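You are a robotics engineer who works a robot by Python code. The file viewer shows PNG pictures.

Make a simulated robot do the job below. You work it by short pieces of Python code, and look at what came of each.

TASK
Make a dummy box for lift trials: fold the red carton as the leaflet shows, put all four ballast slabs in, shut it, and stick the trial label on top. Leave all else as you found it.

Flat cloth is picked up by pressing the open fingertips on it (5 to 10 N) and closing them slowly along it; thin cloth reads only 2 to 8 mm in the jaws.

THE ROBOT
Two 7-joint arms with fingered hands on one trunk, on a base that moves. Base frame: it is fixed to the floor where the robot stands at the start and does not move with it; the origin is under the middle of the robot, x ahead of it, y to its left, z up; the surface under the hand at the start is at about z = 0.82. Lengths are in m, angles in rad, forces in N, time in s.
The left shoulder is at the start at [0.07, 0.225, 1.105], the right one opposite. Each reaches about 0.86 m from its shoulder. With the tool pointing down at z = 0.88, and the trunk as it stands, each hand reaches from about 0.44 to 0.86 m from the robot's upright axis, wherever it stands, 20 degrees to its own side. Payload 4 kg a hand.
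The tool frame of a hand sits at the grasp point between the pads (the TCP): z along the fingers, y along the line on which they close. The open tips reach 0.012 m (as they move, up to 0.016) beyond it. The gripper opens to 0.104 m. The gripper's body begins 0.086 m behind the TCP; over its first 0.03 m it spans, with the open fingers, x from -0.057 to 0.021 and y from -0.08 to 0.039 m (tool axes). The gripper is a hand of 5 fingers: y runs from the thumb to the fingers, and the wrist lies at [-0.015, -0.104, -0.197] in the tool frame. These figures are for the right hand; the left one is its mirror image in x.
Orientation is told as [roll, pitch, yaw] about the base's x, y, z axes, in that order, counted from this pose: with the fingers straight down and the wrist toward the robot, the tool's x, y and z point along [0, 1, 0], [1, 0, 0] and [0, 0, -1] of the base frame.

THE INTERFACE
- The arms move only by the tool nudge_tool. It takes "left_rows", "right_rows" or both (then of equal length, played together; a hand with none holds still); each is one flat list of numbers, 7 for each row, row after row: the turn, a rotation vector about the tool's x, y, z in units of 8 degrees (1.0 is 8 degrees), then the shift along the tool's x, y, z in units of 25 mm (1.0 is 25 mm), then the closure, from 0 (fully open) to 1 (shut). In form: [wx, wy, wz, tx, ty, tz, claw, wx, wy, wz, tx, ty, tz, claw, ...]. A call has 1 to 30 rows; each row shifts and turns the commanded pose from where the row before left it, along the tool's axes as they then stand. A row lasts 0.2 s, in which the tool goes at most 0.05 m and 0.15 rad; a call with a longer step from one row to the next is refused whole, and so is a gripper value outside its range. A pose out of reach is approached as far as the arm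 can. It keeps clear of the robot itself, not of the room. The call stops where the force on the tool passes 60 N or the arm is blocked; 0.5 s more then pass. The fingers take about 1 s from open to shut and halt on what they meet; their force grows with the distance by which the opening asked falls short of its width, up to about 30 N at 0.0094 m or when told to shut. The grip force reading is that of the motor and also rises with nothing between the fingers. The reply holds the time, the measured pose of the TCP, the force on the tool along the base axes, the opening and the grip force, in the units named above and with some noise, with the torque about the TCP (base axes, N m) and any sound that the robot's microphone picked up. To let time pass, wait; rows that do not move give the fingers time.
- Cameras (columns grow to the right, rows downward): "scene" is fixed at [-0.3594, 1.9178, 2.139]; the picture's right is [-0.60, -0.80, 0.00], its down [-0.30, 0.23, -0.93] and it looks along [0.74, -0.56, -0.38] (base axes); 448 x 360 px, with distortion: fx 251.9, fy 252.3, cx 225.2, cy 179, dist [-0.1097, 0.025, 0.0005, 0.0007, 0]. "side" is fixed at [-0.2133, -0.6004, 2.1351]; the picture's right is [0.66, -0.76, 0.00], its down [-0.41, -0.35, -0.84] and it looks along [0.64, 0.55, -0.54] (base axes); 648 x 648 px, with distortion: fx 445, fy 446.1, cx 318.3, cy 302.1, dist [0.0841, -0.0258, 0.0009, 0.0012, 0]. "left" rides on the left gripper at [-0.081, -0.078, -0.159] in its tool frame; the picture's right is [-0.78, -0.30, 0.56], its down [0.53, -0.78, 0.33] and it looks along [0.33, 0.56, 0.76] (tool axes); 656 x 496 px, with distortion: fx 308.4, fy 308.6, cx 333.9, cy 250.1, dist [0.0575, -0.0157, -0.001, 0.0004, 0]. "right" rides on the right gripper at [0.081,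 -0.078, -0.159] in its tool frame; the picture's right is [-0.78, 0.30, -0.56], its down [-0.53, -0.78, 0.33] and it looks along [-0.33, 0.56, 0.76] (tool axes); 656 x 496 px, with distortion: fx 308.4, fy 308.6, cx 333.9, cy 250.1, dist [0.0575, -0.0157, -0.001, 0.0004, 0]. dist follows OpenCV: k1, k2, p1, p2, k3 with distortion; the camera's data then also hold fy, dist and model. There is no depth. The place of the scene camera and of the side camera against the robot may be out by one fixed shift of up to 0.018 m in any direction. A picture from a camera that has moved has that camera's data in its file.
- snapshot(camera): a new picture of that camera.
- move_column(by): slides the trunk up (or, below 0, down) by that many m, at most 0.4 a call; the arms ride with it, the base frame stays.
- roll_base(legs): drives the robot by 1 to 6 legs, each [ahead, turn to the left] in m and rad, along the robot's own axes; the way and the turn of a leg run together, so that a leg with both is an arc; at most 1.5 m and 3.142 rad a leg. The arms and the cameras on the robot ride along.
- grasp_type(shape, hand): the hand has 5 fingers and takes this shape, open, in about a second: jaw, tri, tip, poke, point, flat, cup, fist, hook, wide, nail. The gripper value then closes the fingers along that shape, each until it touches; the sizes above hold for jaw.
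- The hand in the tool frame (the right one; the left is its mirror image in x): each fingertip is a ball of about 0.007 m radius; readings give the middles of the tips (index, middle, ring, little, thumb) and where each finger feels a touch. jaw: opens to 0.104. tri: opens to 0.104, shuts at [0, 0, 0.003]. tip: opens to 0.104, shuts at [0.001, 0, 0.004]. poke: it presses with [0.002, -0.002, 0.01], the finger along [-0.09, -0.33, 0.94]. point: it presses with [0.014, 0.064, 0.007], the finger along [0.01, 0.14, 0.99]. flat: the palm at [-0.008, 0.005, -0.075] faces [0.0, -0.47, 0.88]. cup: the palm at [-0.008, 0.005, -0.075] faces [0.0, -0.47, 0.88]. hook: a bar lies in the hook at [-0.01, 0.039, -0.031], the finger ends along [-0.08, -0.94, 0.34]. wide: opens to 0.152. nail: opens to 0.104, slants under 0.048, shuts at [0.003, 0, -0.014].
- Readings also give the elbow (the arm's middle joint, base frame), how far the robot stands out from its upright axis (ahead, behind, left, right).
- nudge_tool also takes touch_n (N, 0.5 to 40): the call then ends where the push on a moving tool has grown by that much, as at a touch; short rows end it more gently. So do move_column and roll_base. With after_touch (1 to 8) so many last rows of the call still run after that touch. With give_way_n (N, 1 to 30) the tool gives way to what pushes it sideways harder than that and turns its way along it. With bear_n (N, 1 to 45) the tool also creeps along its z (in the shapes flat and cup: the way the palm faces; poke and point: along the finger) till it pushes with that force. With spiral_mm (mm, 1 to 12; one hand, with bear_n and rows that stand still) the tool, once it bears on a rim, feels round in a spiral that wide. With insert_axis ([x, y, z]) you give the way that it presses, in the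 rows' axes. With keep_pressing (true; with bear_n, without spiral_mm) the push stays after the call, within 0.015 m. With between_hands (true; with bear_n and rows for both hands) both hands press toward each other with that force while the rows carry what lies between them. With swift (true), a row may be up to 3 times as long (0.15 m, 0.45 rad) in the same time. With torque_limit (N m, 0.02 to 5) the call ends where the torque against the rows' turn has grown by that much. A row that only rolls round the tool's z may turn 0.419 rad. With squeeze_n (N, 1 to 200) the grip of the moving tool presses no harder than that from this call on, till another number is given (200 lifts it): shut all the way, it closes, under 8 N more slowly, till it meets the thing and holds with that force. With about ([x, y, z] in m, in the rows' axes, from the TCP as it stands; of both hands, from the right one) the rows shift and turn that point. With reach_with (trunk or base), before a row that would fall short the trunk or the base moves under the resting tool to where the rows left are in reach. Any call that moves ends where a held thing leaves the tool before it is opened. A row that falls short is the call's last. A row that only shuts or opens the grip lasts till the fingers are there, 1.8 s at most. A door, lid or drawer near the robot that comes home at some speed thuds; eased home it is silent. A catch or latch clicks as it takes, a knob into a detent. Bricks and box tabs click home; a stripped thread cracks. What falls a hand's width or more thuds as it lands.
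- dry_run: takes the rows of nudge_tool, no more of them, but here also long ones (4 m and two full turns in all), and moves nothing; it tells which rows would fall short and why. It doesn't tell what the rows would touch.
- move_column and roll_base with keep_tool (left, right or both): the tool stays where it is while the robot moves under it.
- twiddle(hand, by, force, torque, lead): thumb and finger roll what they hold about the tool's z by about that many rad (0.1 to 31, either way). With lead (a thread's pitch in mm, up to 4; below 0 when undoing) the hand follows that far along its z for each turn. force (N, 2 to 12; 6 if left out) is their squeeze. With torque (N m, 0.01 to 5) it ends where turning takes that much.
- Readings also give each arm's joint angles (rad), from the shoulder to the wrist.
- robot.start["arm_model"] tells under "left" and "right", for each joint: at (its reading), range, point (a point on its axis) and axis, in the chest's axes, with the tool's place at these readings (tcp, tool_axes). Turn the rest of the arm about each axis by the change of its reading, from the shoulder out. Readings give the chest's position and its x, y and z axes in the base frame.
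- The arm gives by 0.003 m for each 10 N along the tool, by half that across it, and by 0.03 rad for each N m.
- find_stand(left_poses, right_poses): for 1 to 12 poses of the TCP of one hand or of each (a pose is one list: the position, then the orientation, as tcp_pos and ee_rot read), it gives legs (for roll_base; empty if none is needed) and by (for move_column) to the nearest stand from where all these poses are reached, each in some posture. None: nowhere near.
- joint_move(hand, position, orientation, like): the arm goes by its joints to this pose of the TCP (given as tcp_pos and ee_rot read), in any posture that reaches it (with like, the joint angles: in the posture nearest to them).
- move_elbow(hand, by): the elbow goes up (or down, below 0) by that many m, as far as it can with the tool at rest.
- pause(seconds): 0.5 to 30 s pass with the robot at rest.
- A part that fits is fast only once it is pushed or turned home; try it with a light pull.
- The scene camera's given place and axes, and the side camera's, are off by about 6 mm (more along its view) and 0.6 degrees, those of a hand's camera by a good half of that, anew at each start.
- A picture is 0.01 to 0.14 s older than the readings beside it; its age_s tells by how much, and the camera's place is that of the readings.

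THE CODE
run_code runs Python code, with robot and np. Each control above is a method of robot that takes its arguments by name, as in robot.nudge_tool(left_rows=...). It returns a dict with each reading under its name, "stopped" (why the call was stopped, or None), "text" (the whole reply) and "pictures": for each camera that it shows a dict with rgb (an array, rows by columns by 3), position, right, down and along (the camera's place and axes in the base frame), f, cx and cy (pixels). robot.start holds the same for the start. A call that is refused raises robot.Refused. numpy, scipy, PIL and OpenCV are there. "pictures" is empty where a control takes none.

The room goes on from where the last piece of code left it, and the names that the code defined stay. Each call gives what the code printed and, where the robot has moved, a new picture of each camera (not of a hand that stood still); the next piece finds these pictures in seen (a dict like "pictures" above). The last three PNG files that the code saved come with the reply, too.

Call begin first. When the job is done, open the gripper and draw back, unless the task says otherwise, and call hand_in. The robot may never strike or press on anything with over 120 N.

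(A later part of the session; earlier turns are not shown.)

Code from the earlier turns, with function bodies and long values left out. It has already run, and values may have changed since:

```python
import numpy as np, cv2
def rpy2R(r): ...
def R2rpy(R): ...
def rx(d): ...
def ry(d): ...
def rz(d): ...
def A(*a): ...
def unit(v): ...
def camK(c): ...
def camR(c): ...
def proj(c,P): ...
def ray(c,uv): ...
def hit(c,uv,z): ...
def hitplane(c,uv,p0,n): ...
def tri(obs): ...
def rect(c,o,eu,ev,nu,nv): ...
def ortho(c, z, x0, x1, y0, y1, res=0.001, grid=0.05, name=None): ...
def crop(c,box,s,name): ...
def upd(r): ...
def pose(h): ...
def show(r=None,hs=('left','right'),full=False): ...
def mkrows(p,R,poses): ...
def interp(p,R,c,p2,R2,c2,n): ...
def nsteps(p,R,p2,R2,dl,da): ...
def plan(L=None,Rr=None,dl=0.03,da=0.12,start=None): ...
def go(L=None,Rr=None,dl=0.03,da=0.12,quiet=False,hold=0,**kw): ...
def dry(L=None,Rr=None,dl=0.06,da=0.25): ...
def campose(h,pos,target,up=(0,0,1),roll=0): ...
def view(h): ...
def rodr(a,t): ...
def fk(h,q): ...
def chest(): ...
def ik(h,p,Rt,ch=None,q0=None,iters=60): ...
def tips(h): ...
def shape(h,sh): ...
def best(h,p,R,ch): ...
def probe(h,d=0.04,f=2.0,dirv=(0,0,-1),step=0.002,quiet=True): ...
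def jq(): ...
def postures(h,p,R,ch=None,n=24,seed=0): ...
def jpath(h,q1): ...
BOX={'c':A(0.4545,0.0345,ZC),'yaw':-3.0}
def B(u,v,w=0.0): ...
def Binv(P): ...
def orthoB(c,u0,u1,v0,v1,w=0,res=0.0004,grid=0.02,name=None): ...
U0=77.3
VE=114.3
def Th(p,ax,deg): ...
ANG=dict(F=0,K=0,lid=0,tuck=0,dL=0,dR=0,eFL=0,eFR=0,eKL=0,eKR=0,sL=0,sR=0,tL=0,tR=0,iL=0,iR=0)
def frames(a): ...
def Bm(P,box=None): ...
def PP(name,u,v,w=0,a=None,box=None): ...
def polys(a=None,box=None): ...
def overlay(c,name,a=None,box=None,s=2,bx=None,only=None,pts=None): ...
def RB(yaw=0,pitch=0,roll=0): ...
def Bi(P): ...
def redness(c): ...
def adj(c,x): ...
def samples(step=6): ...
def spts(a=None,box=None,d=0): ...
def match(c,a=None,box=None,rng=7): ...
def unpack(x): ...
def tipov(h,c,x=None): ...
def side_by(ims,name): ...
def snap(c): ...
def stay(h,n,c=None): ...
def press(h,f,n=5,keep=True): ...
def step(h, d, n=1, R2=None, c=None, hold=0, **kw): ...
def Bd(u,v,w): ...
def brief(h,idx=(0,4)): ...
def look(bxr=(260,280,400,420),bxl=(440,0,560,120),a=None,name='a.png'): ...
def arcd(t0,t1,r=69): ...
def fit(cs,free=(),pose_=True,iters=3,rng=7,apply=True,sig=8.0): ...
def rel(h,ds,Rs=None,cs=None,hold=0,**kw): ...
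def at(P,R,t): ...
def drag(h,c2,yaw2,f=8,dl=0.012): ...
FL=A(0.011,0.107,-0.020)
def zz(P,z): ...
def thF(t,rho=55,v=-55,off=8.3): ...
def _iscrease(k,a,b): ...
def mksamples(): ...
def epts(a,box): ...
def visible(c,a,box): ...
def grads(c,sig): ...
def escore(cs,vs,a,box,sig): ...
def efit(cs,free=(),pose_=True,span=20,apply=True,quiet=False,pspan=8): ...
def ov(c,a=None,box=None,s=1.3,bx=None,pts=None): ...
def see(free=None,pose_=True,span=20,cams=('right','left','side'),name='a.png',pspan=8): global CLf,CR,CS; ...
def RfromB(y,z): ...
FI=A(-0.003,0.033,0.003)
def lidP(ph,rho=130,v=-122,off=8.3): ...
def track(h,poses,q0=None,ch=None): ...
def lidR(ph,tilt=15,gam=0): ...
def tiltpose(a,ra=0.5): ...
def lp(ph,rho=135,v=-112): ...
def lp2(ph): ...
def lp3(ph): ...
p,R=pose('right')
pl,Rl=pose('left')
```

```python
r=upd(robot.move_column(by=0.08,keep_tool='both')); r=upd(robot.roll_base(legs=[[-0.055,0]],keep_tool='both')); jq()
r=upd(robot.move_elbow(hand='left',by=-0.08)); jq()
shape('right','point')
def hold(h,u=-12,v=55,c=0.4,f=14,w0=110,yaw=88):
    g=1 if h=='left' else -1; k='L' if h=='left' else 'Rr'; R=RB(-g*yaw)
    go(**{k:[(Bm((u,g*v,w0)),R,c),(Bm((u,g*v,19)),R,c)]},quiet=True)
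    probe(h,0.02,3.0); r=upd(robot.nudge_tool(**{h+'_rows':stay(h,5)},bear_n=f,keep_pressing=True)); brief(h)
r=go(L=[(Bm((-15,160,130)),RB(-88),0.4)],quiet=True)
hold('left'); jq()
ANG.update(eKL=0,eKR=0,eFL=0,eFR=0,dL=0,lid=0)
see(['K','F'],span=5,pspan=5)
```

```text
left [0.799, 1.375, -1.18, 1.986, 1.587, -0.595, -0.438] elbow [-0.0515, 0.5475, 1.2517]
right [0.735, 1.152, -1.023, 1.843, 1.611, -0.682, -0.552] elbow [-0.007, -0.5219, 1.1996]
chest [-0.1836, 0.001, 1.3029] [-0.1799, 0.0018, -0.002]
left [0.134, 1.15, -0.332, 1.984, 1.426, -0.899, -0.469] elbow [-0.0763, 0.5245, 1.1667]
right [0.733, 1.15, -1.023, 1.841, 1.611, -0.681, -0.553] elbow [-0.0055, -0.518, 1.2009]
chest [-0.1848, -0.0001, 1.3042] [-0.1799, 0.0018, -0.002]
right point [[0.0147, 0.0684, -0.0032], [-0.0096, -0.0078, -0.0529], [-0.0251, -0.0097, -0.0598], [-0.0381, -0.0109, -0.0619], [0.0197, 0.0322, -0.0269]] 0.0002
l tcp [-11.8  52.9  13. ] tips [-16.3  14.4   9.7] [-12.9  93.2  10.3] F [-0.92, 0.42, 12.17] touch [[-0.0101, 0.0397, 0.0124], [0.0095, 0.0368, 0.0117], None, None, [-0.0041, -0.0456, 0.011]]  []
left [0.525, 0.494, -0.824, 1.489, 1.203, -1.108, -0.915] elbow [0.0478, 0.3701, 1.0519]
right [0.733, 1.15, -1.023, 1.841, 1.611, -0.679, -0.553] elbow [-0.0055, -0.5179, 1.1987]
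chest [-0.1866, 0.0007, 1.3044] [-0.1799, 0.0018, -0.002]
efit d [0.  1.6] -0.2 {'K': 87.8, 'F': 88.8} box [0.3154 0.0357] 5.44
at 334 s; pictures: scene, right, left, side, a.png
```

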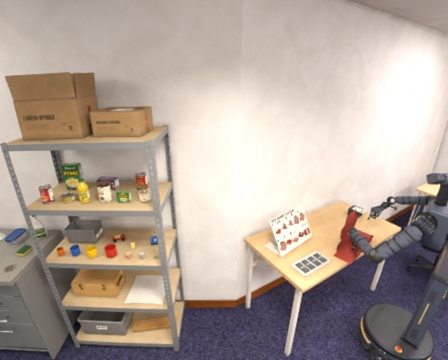

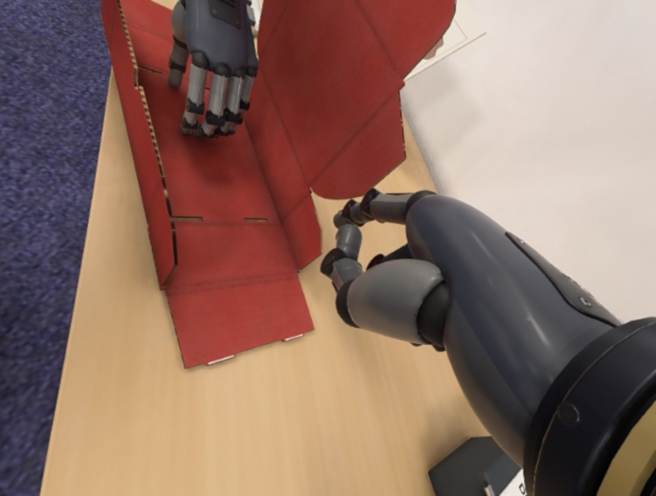

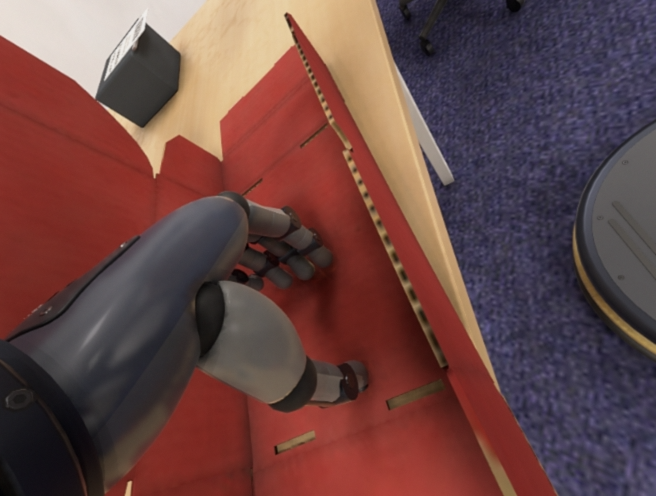

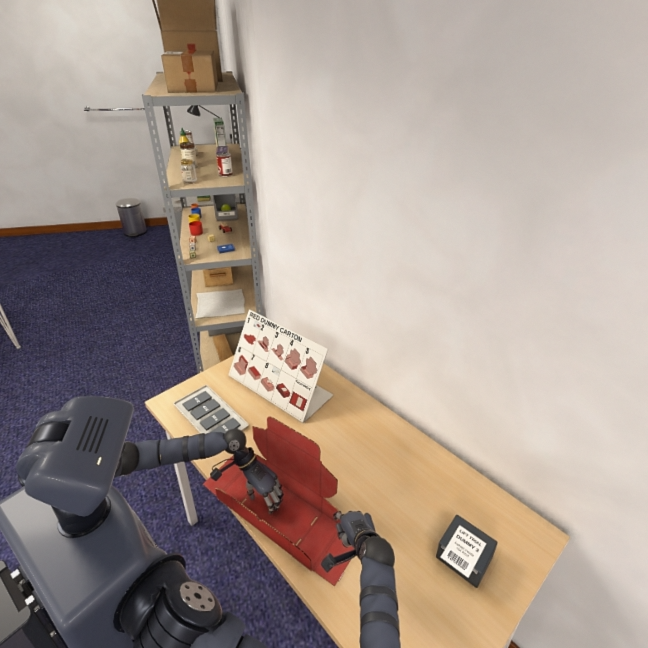

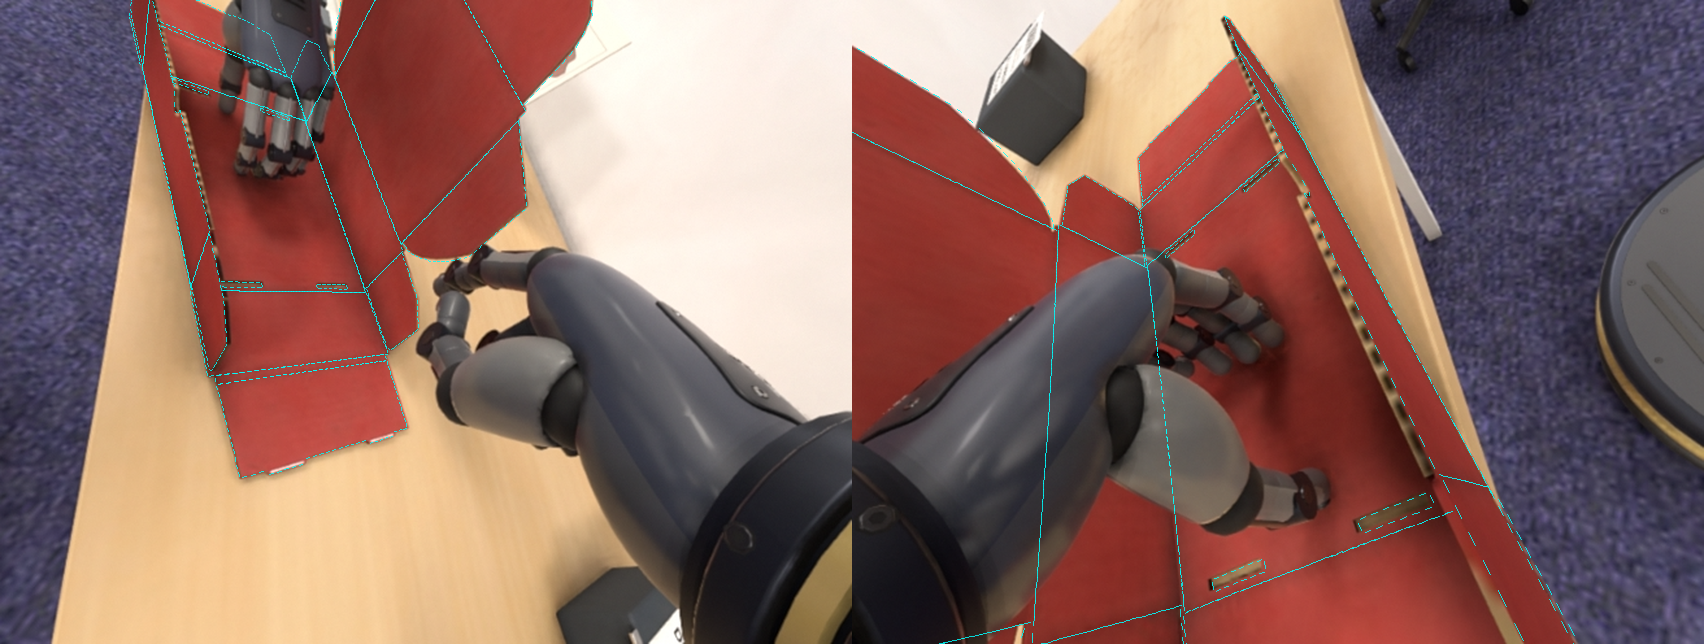

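```python
PT=A(0.0143,0.0635,0.0)
def ear(h,fb,al,yaw,pitch,roll=0,w=28,rho=57,off=8.5):
    g=1 if h=='left' else -1; s=-1 if fb=='F' else 1; a=np.radians(al)
    d=A(-s*np.sin(a),g*np.cos(a),0); n=A(s*np.cos(a),g*np.sin(a),0)
    P=Bm(A(s*U0,g*VE,w)+rho*d+off*n); R=rz(BOX['yaw'])@rx(-g*roll)@rz(-BOX['yaw'])@RB(-g*yaw,pitch)
    return (at(P,R,PT*A(-g,1,1)),R)
def earF(h,al): return ear(h,'F',al,np.interp(al,[0,90],[35,88]),-8)
p,R=earF('right',-20)
r=go(Rr=[(p+A(0,0,0.09),R),(p,R)],quiet=True); brief('right')
r=go(Rr=[earF('right',a) for a in range(-10,61,10)],dl=0.012,quiet=True,hold=2); brief('right')
ANG['eFR']=60; see(['eFR','F'],span=10,pose_=False,name='a.png')
r=go(Rr=[earF('right',a) for a in (70,80,90,100,110,120,128,135)],dl=0.012,quiet=True,hold=3); brief('right')
ANG['eFR']=133; see(['eFR','F'],span=10,pose_=False,name='b.png')
r=go(Rr=[earF('right',a) for a in (120,105,90,75)],dl=0.012,quiet=True,hold=2); brief('right')
ANG['eFR']=93; see(['eFR','F'],span=12,name='c.png',pspan=4)
```

```text
r tcp [-146.6 -213.2   19.7] tips [-104.1 -165.4   28.8] [-134.  -183.4   51.4] F [-0.2, -0.1, -0.3] touch None  []
r tcp [ -39.7 -214.7   18.6] tips [ -31.5 -150.4   27.5] [ -46.3 -183.2   50.4] F [-0.02, -0.49, -0.08] touch [[0.012, 0.0698, 0.0049], None, None, None, None]  []
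efit d [0. 0.] 0.0 {'eFR': 60.3, 'F': 91.1} box [0.3154 0.0357] 5.44
r tcp [ -17.9 -144.2   20.1] tips [-29.3 -81.   28.8] [ -33.8 -116.1   51.9] F [0.48, -0.73, -0.05] touch [[0.0179, 0.0692, 0.005], None, None, None, None]  []
efit d [0. 0.] 0.0 {'eFR': 135.3, 'F': 92.0} box [0.3154 0.0357] 5.44
r tcp [ -23.8 -201.1   18.1] tips [ -25.7 -137.    26.5] [ -35.3 -171.    49.8] F [-0.09, -0.26, -0.05] touch None  []
efit d [ 1.  -2.1] 0.16 {'eFR': 98.0, 'F': 89.8} box [0.3165 0.0338] 5.6
at 346 s; pictures: scene, right, left, side, a.png, b.png, c.png
```

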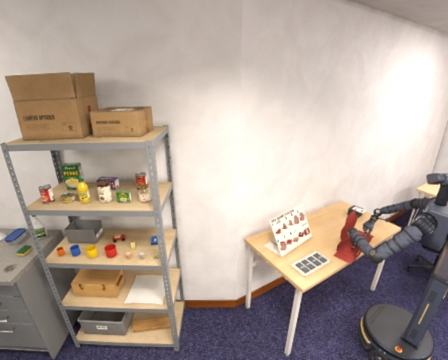

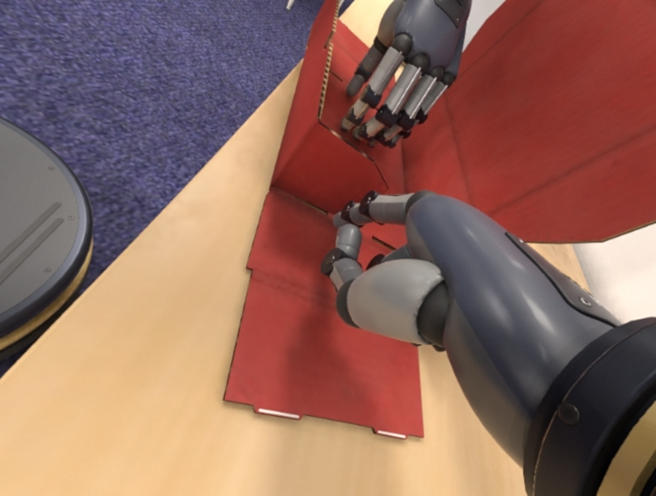

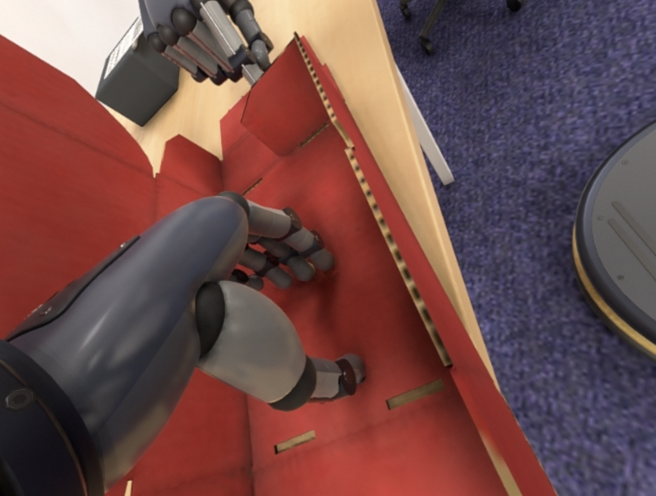

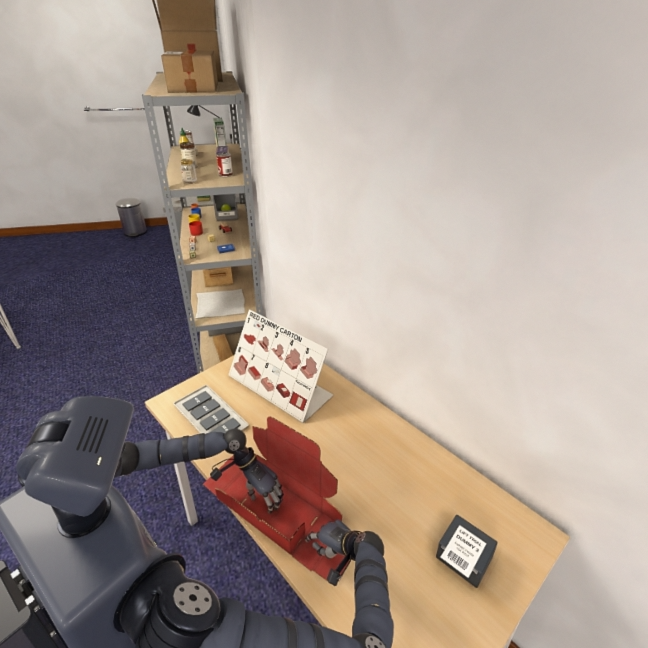

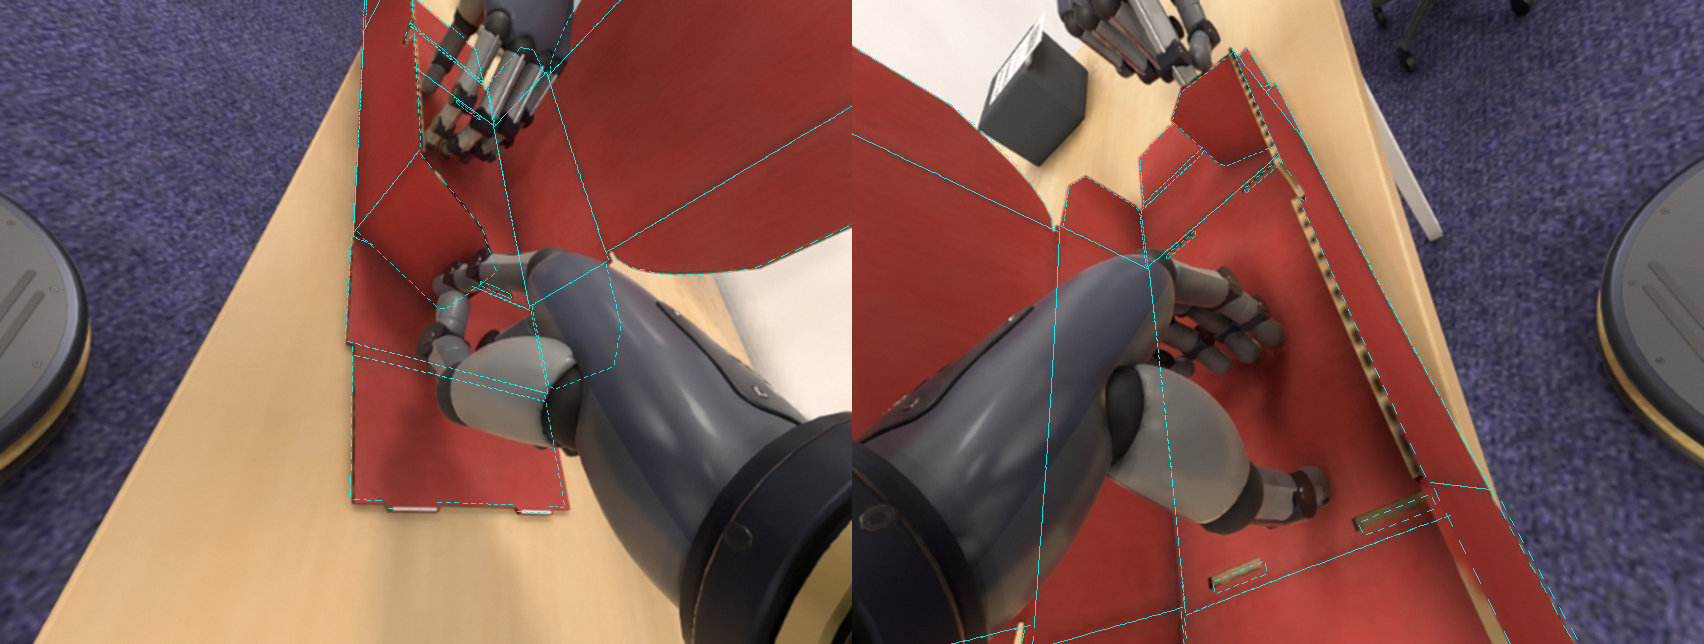

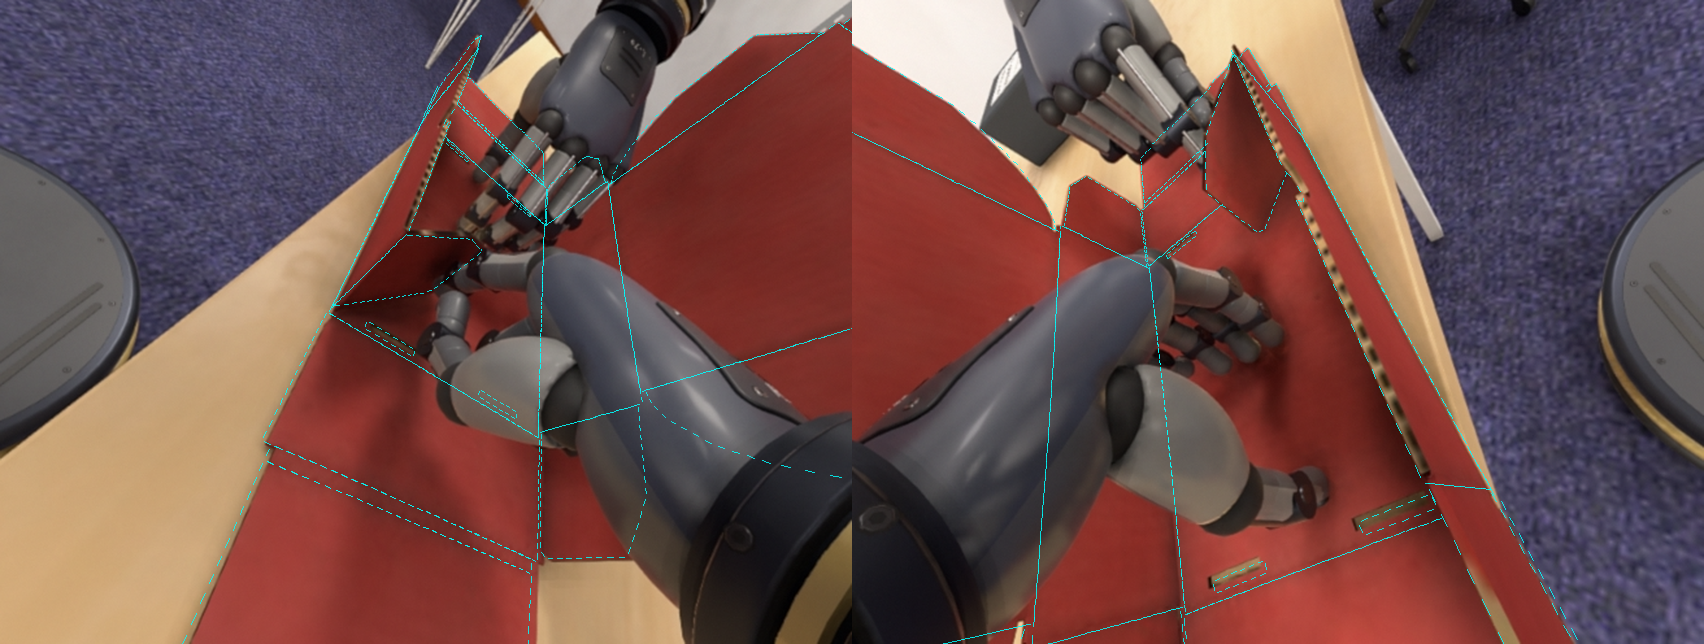

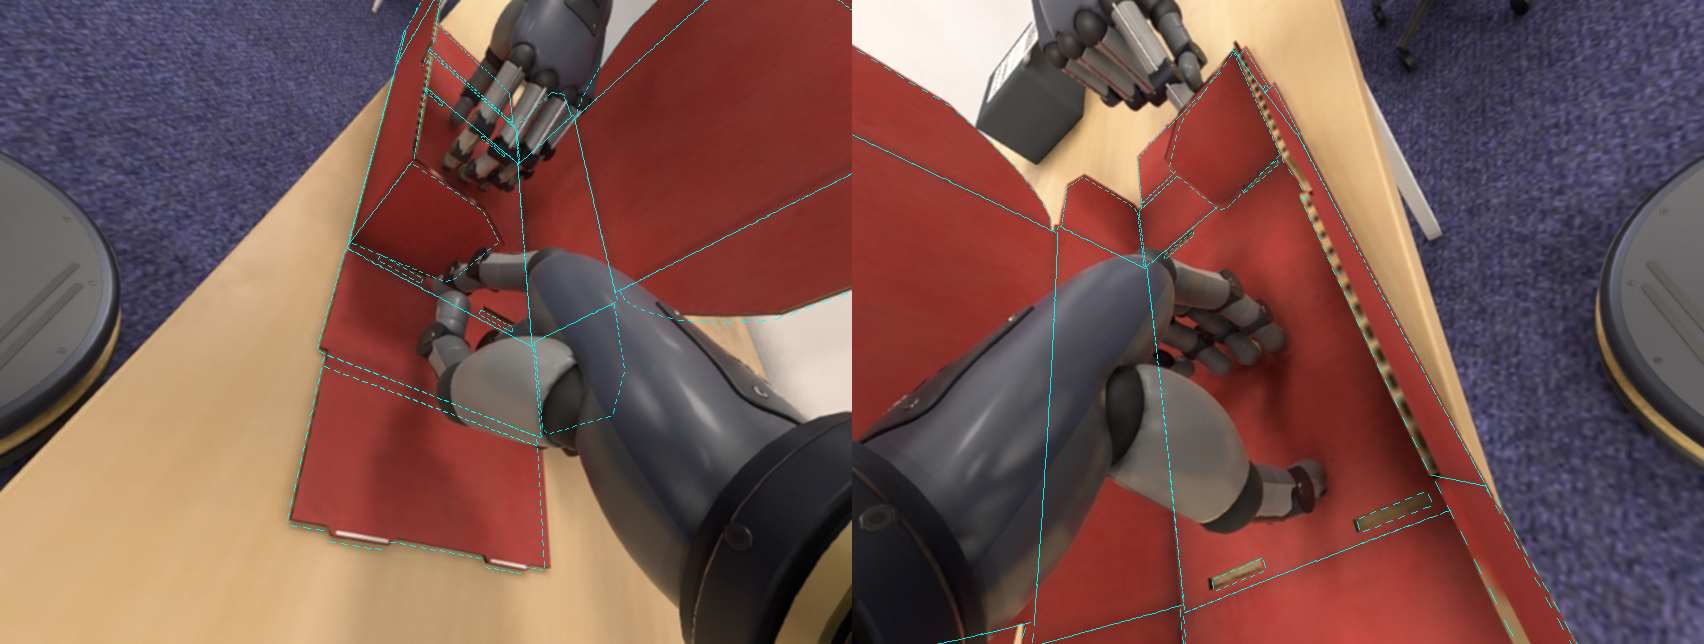

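```python
def earK(h,al): return ear(h,'K',al,np.interp(al,[20,130],[10,20]),np.interp(al,[20,130],[13,16]),np.interp(al,[20,100],[20,6]),w=37,rho=58)
p0,R_=pose('right'); p,R=earK('right',-12)
r=go(Rr=[(p0+Bd(0,-40,15),None),(p+Bd(-20,-75,25),R),(p+Bd(8,-45,0),R),(p,R)],quiet=True,touch_n=4); brief('right')
r=go(Rr=[earK('right',a) for a in range(0,61,10)],dl=0.012,quiet=True,hold=2); brief('right')
ANG['eKR']=60; see(['eKR','K'],span=10,pose_=False,name='a.png')
```

```text
r tcp [  40.5 -197.4   42.8] tips [  98.9 -169.9   37.7] [  74.  -182.7   69.4] F [0.3, 0.4, -0.2] touch None  []
r tcp [ -25.6 -181.5   43.7] tips [  29.  -151.9   34.7] [   6.9 -161.3   67.9] F [0.95, -0.31, 0.24] touch [[0.0182, 0.0601, 0.0017], None, None, None, None]  []
efit d [0. 0.] 0.0 {'eKR': 59.9, 'K': 92.2} box [0.3165 0.0338] 5.6
at 357 s; pictures: scene, right, side, a.png
```

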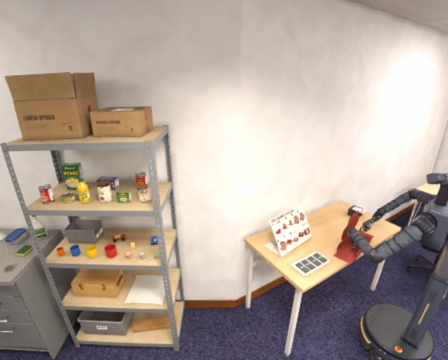

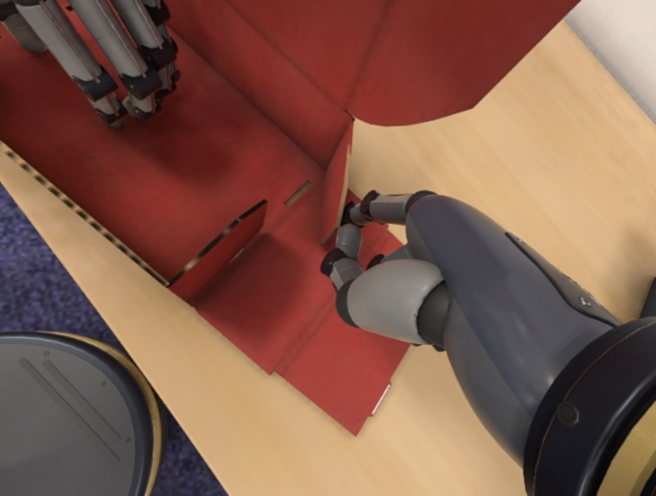

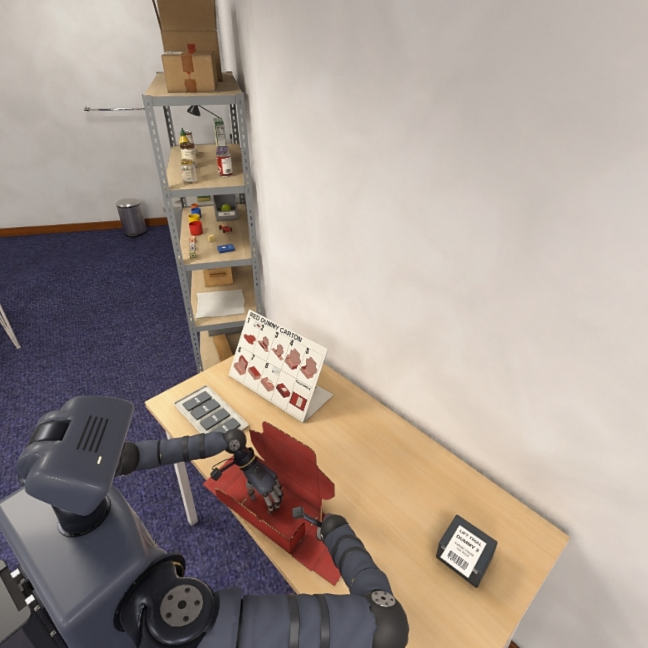

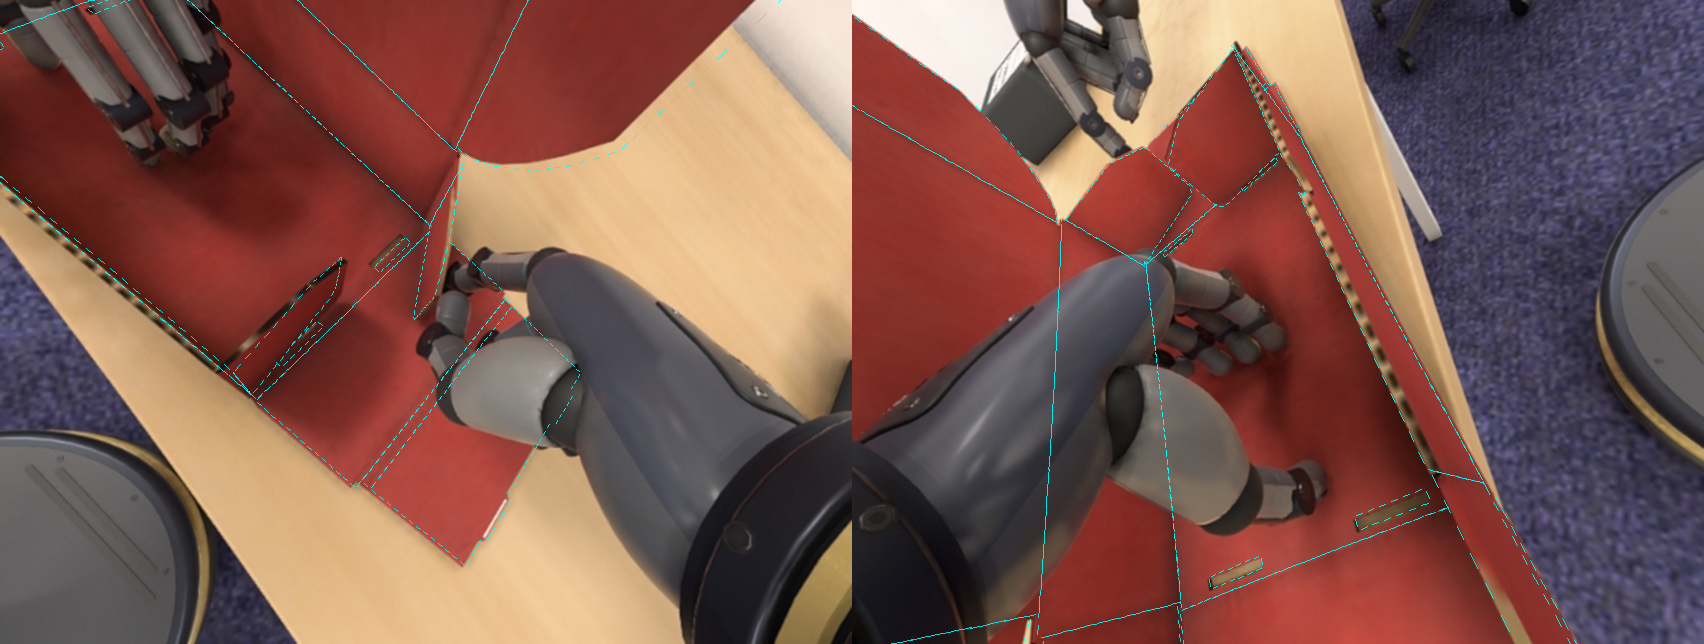

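```python
def earK(h,al): return ear(h,'K',al,np.interp(al,[20,130],[10,22]),np.interp(al,[20,130],[13,17]),np.interp(al,[20,100],[20,6]),w=np.interp(al,[55,80],[37,45]),rho=57)
r=go(Rr=[earK('right',a) for a in (70,80,90,100,110,120,126,131)],dl=0.012,quiet=True,hold=3); brief('right')
ANG['eKR']=131; see(['eKR','K'],span=10,pose_=False,name='a.png')
r=go(Rr=[earK('right',a) for a in (118,105,90,72)],dl=0.012,quiet=True,hold=2); brief('right')
ANG['eKR']=93; see(['eKR','eFR','K','F'],span=10,name='b.png',pspan=4); jq()
```

```text
r tcp [ -24.7 -119.5   60.3] tips [ 25.9 -81.4  46. ] [  4.4 -91.5  80.7] F [-0.02, -0.71, 0.06] touch [[0.0195, 0.0693, -0.0035], None, None, None, None]  []
efit d [0. 0.] 0.0 {'eKR': 128.8, 'K': 85.5} box [0.3165 0.0338] 5.6
r tcp [ -26.2 -175.    52.4] tips [  27.9 -142.4   42.5] [   5.4 -152.5   75.6] F [-0.06, -0.62, 0.15] touch None  []
efit d [-0.7  1.4] -0.18 {'eKR': 84.7, 'eFR': 93.3, 'K': 84.1, 'F': 90.0} box [0.3157 0.0351] 5.42
left [0.522, 0.492, -0.824, 1.482, 1.203, -1.103, -0.92] elbow [0.048, 0.3675, 1.0553]
right [1.33, 0.768, -1.962, 1.728, 1.033, -0.623, 0.902] elbow [0.1259, -0.4391, 1.2382]
chest [-0.186, 0.0001, 1.3065] [-0.1799, 0.0018, -0.002]
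at 362 s; pictures: scene, right, side, a.png, b.png
```

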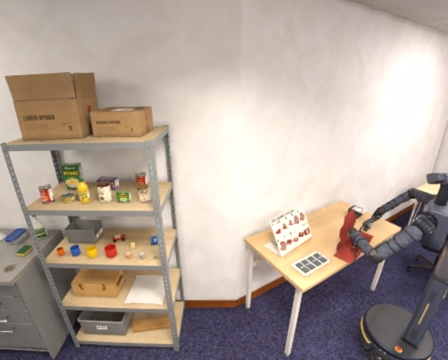

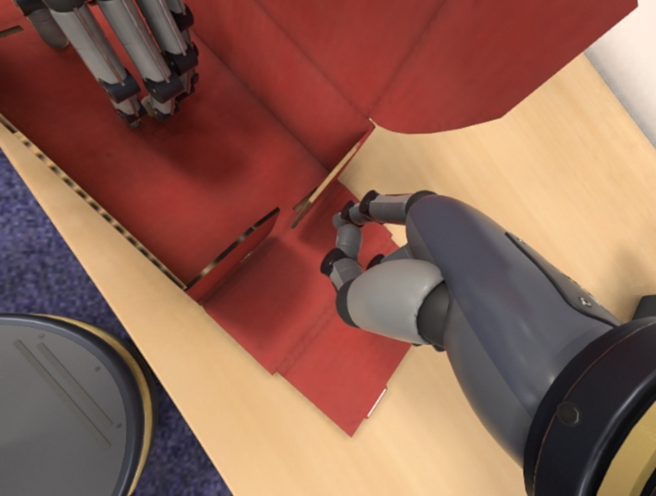

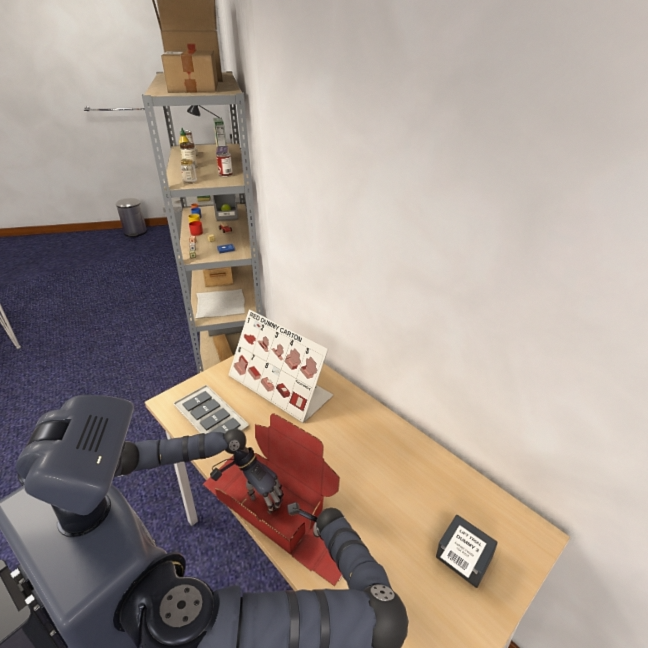

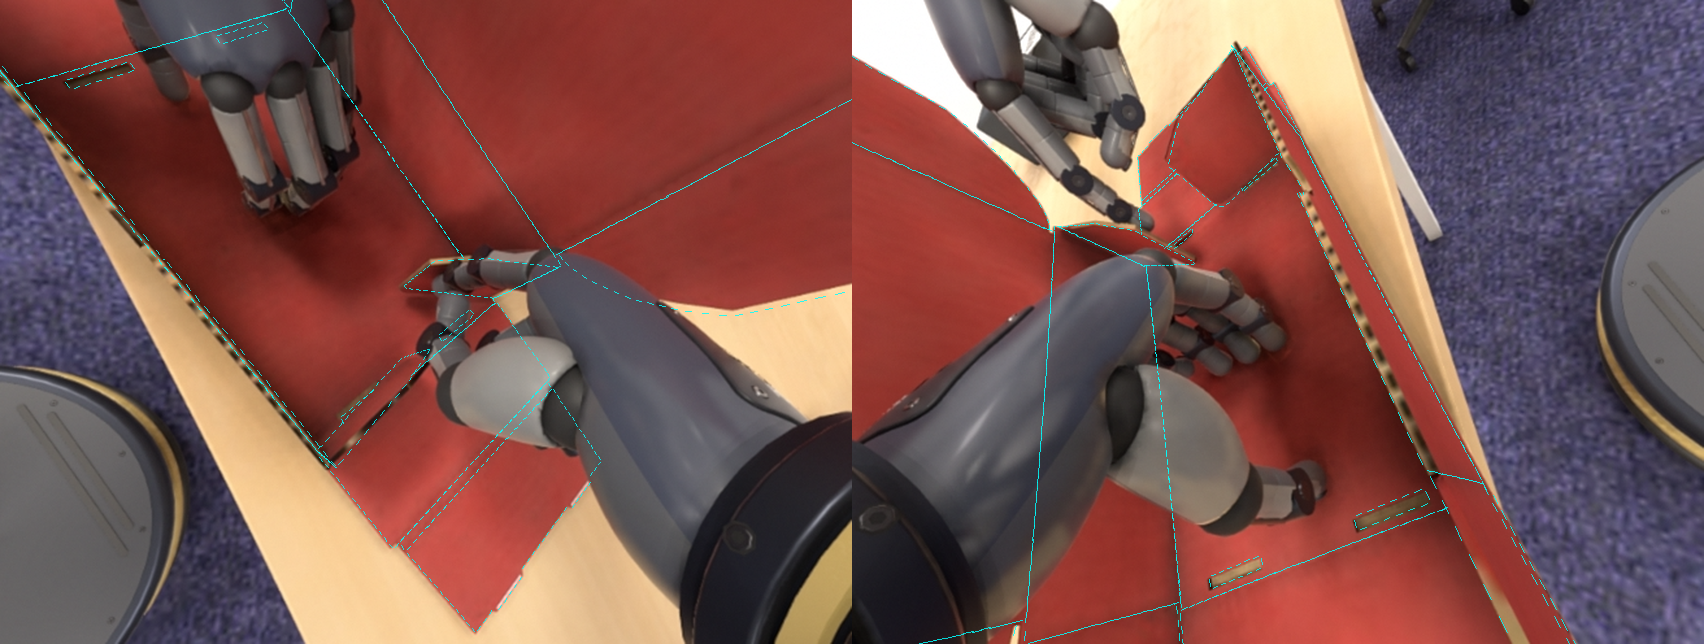

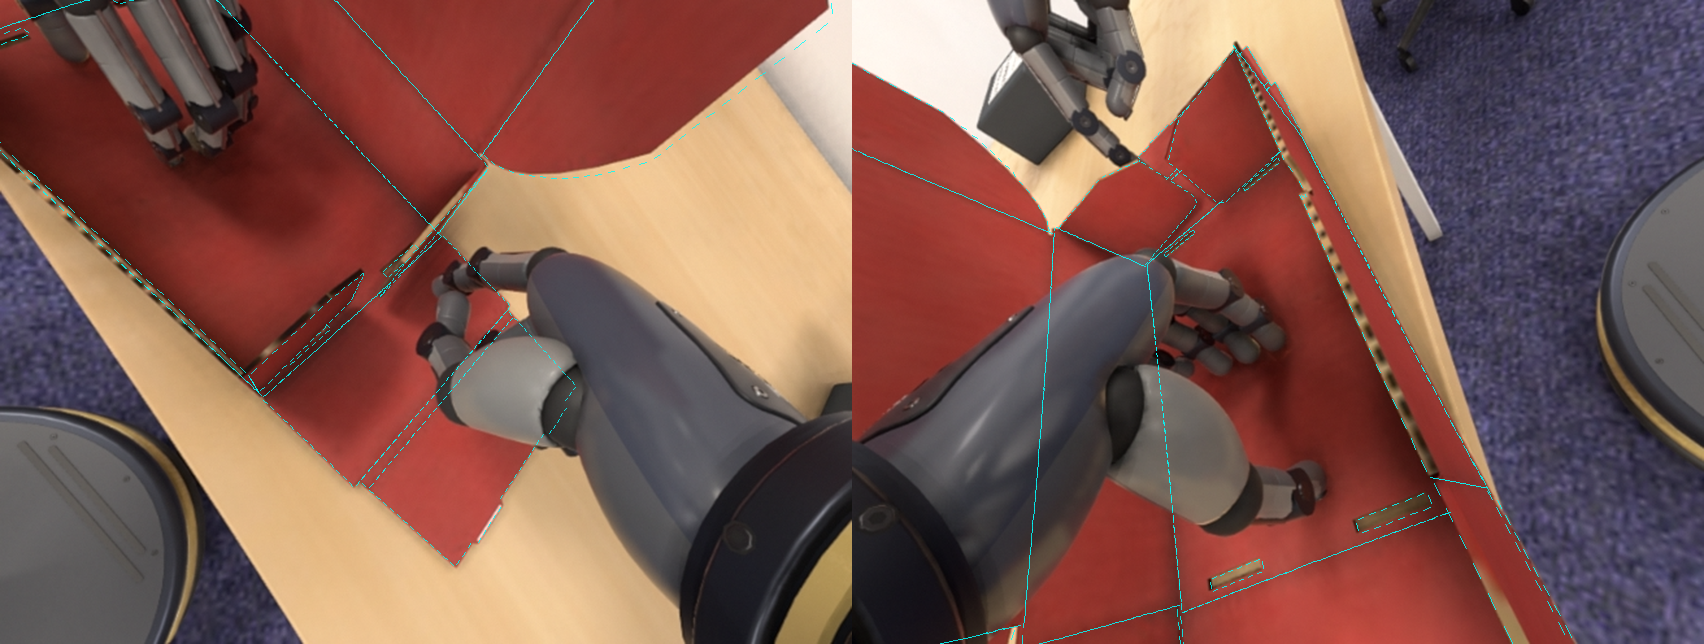

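```python
r=go(Rr=[earK('right',a) for a in (85,100,112,124,134,142)],dl=0.012,quiet=True,hold=6); brief('right')
r=go(Rr=[earK('right',a) for a in (130,115,100,85,72)],dl=0.012,quiet=True,hold=2); brief('right')
ANG['eKR']=96; see(['eKR','eFR','K','F'],span=8,name='b.png',pspan=4)
```

```text
r tcp [ -17.4 -111.6   60.9] tips [ 32.8 -74.6  46.4] [ 11.8 -83.5  80.9] F [0.01, -0.55, -0.13] touch [[0.0192, 0.0693, -0.0027], None, None, None, None]  []
r tcp [ -28.  -173.6   50.6] tips [  25.9 -140.7   40.4] [   3.6 -150.9   73.6] F [0.06, 0.13, 0.29] touch None  []
efit d [-0.1  0.1] 0.05 {'eKR': 95.1, 'eFR': 93.8, 'K': 81.1, 'F': 90.2} box [0.3156 0.0351] 5.47
at 367 s; pictures: scene, right, side, b.png
```

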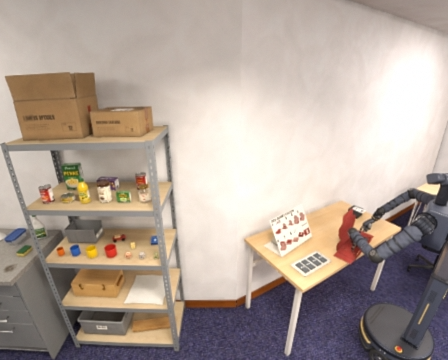

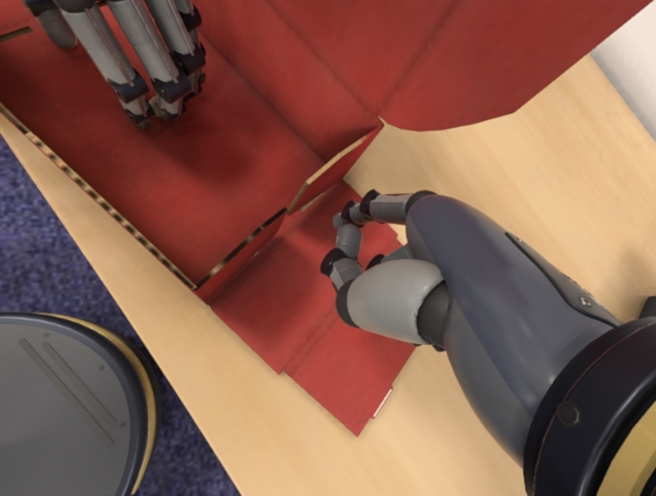

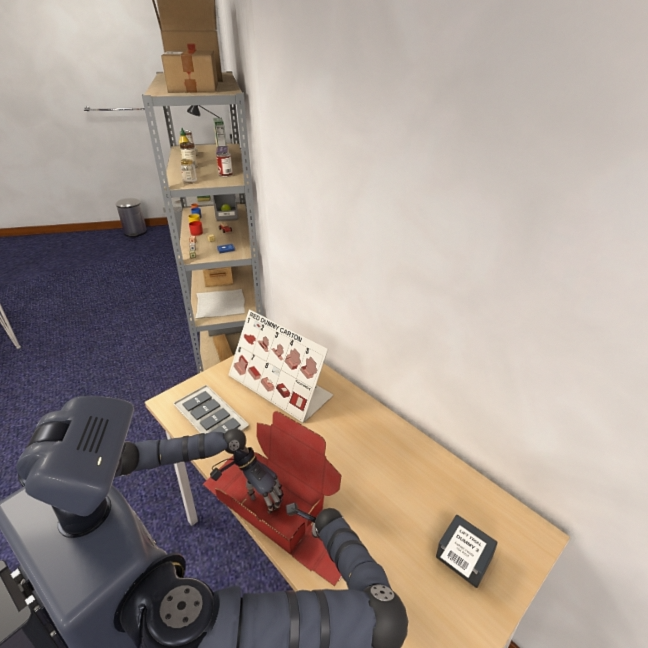

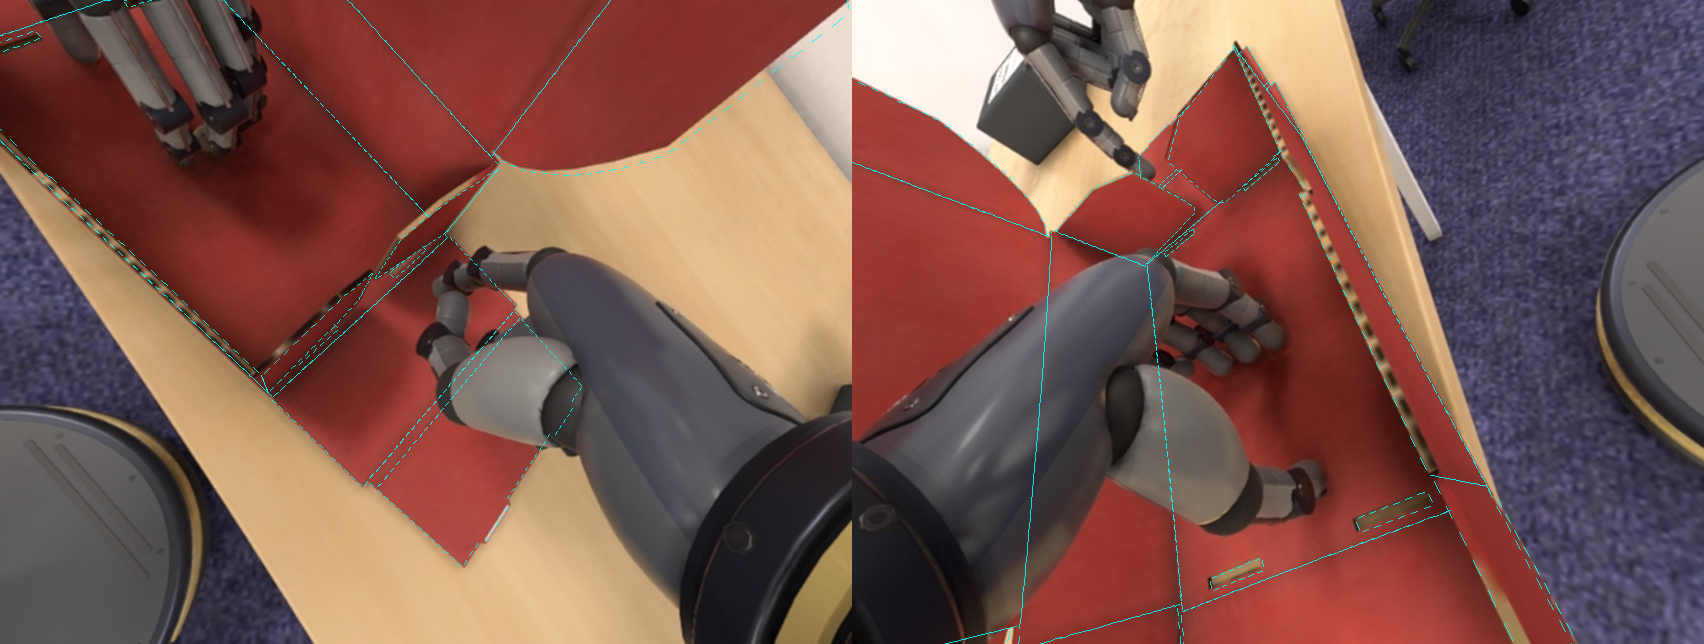

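```python
p,R=pose('right'); pl,Rl=pose('left')
r=go(Rr=[(p+Bd(-10,-30,70),None),(Bm((-25,-200,150)),RB(70))],L=[(pl+A(0,0,0.10),None),(Bm((-40,200,150)),RB(-60))],quiet=True)
shape('left','point'); shape('right','jaw')
r=go(Rr=[(Bm((-15,-120,130)),RB(88),0.4)],quiet=True)
hold('right',v=45); jq()
see(['K','F','eKR','eFR'],span=5,pspan=5)
```

```text
left point [[-0.0144, 0.068, -0.0025], [0.0095, -0.0077, -0.0518], [0.0253, -0.01, -0.0601], [0.0374, -0.0097, -0.0606], [-0.0188, 0.0335, -0.0283]] 0.0001
right jaw [[0.0067, 0.0589, 0.0027], [-0.0108, 0.0505, 0.0047], [-0.028, 0.0543, 0.0028], [-0.0427, 0.0476, -0.014], [0.0011, -0.0565, 0.0023]] 0.096
r tcp [-12.3 -44.7  12. ] tips [-17.1  -5.6   7.5] [-14.3 -84.6   9.1] F [-1.36, -0.53, 12.61] touch [[0.01, 0.0421, 0.012], [-0.0098, 0.0375, 0.0131], None, None, [0.0055, -0.0448, 0.0106]]  []
left [0.293, 1.011, -0.483, 2.051, 1.232, -1.089, -0.326] elbow [-0.0439, 0.503, 1.1357]
right [1.166, 0.401, -1.82, 1.3, 1.922, -0.632, -1.047] elbow [0.1747, -0.3376, 1.1767]
chest [-0.1856, -0.0012, 1.305] [-0.1799, 0.0018, -0.002]
efit d [ 0.7 -1.2] 0.11 {'K': 82.0, 'F': 87.4, 'eKR': 94.8, 'eFR': 93.7} box [0.3164 0.0339] 5.58
at 379 s; pictures: scene, right, left, side, a.png
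```

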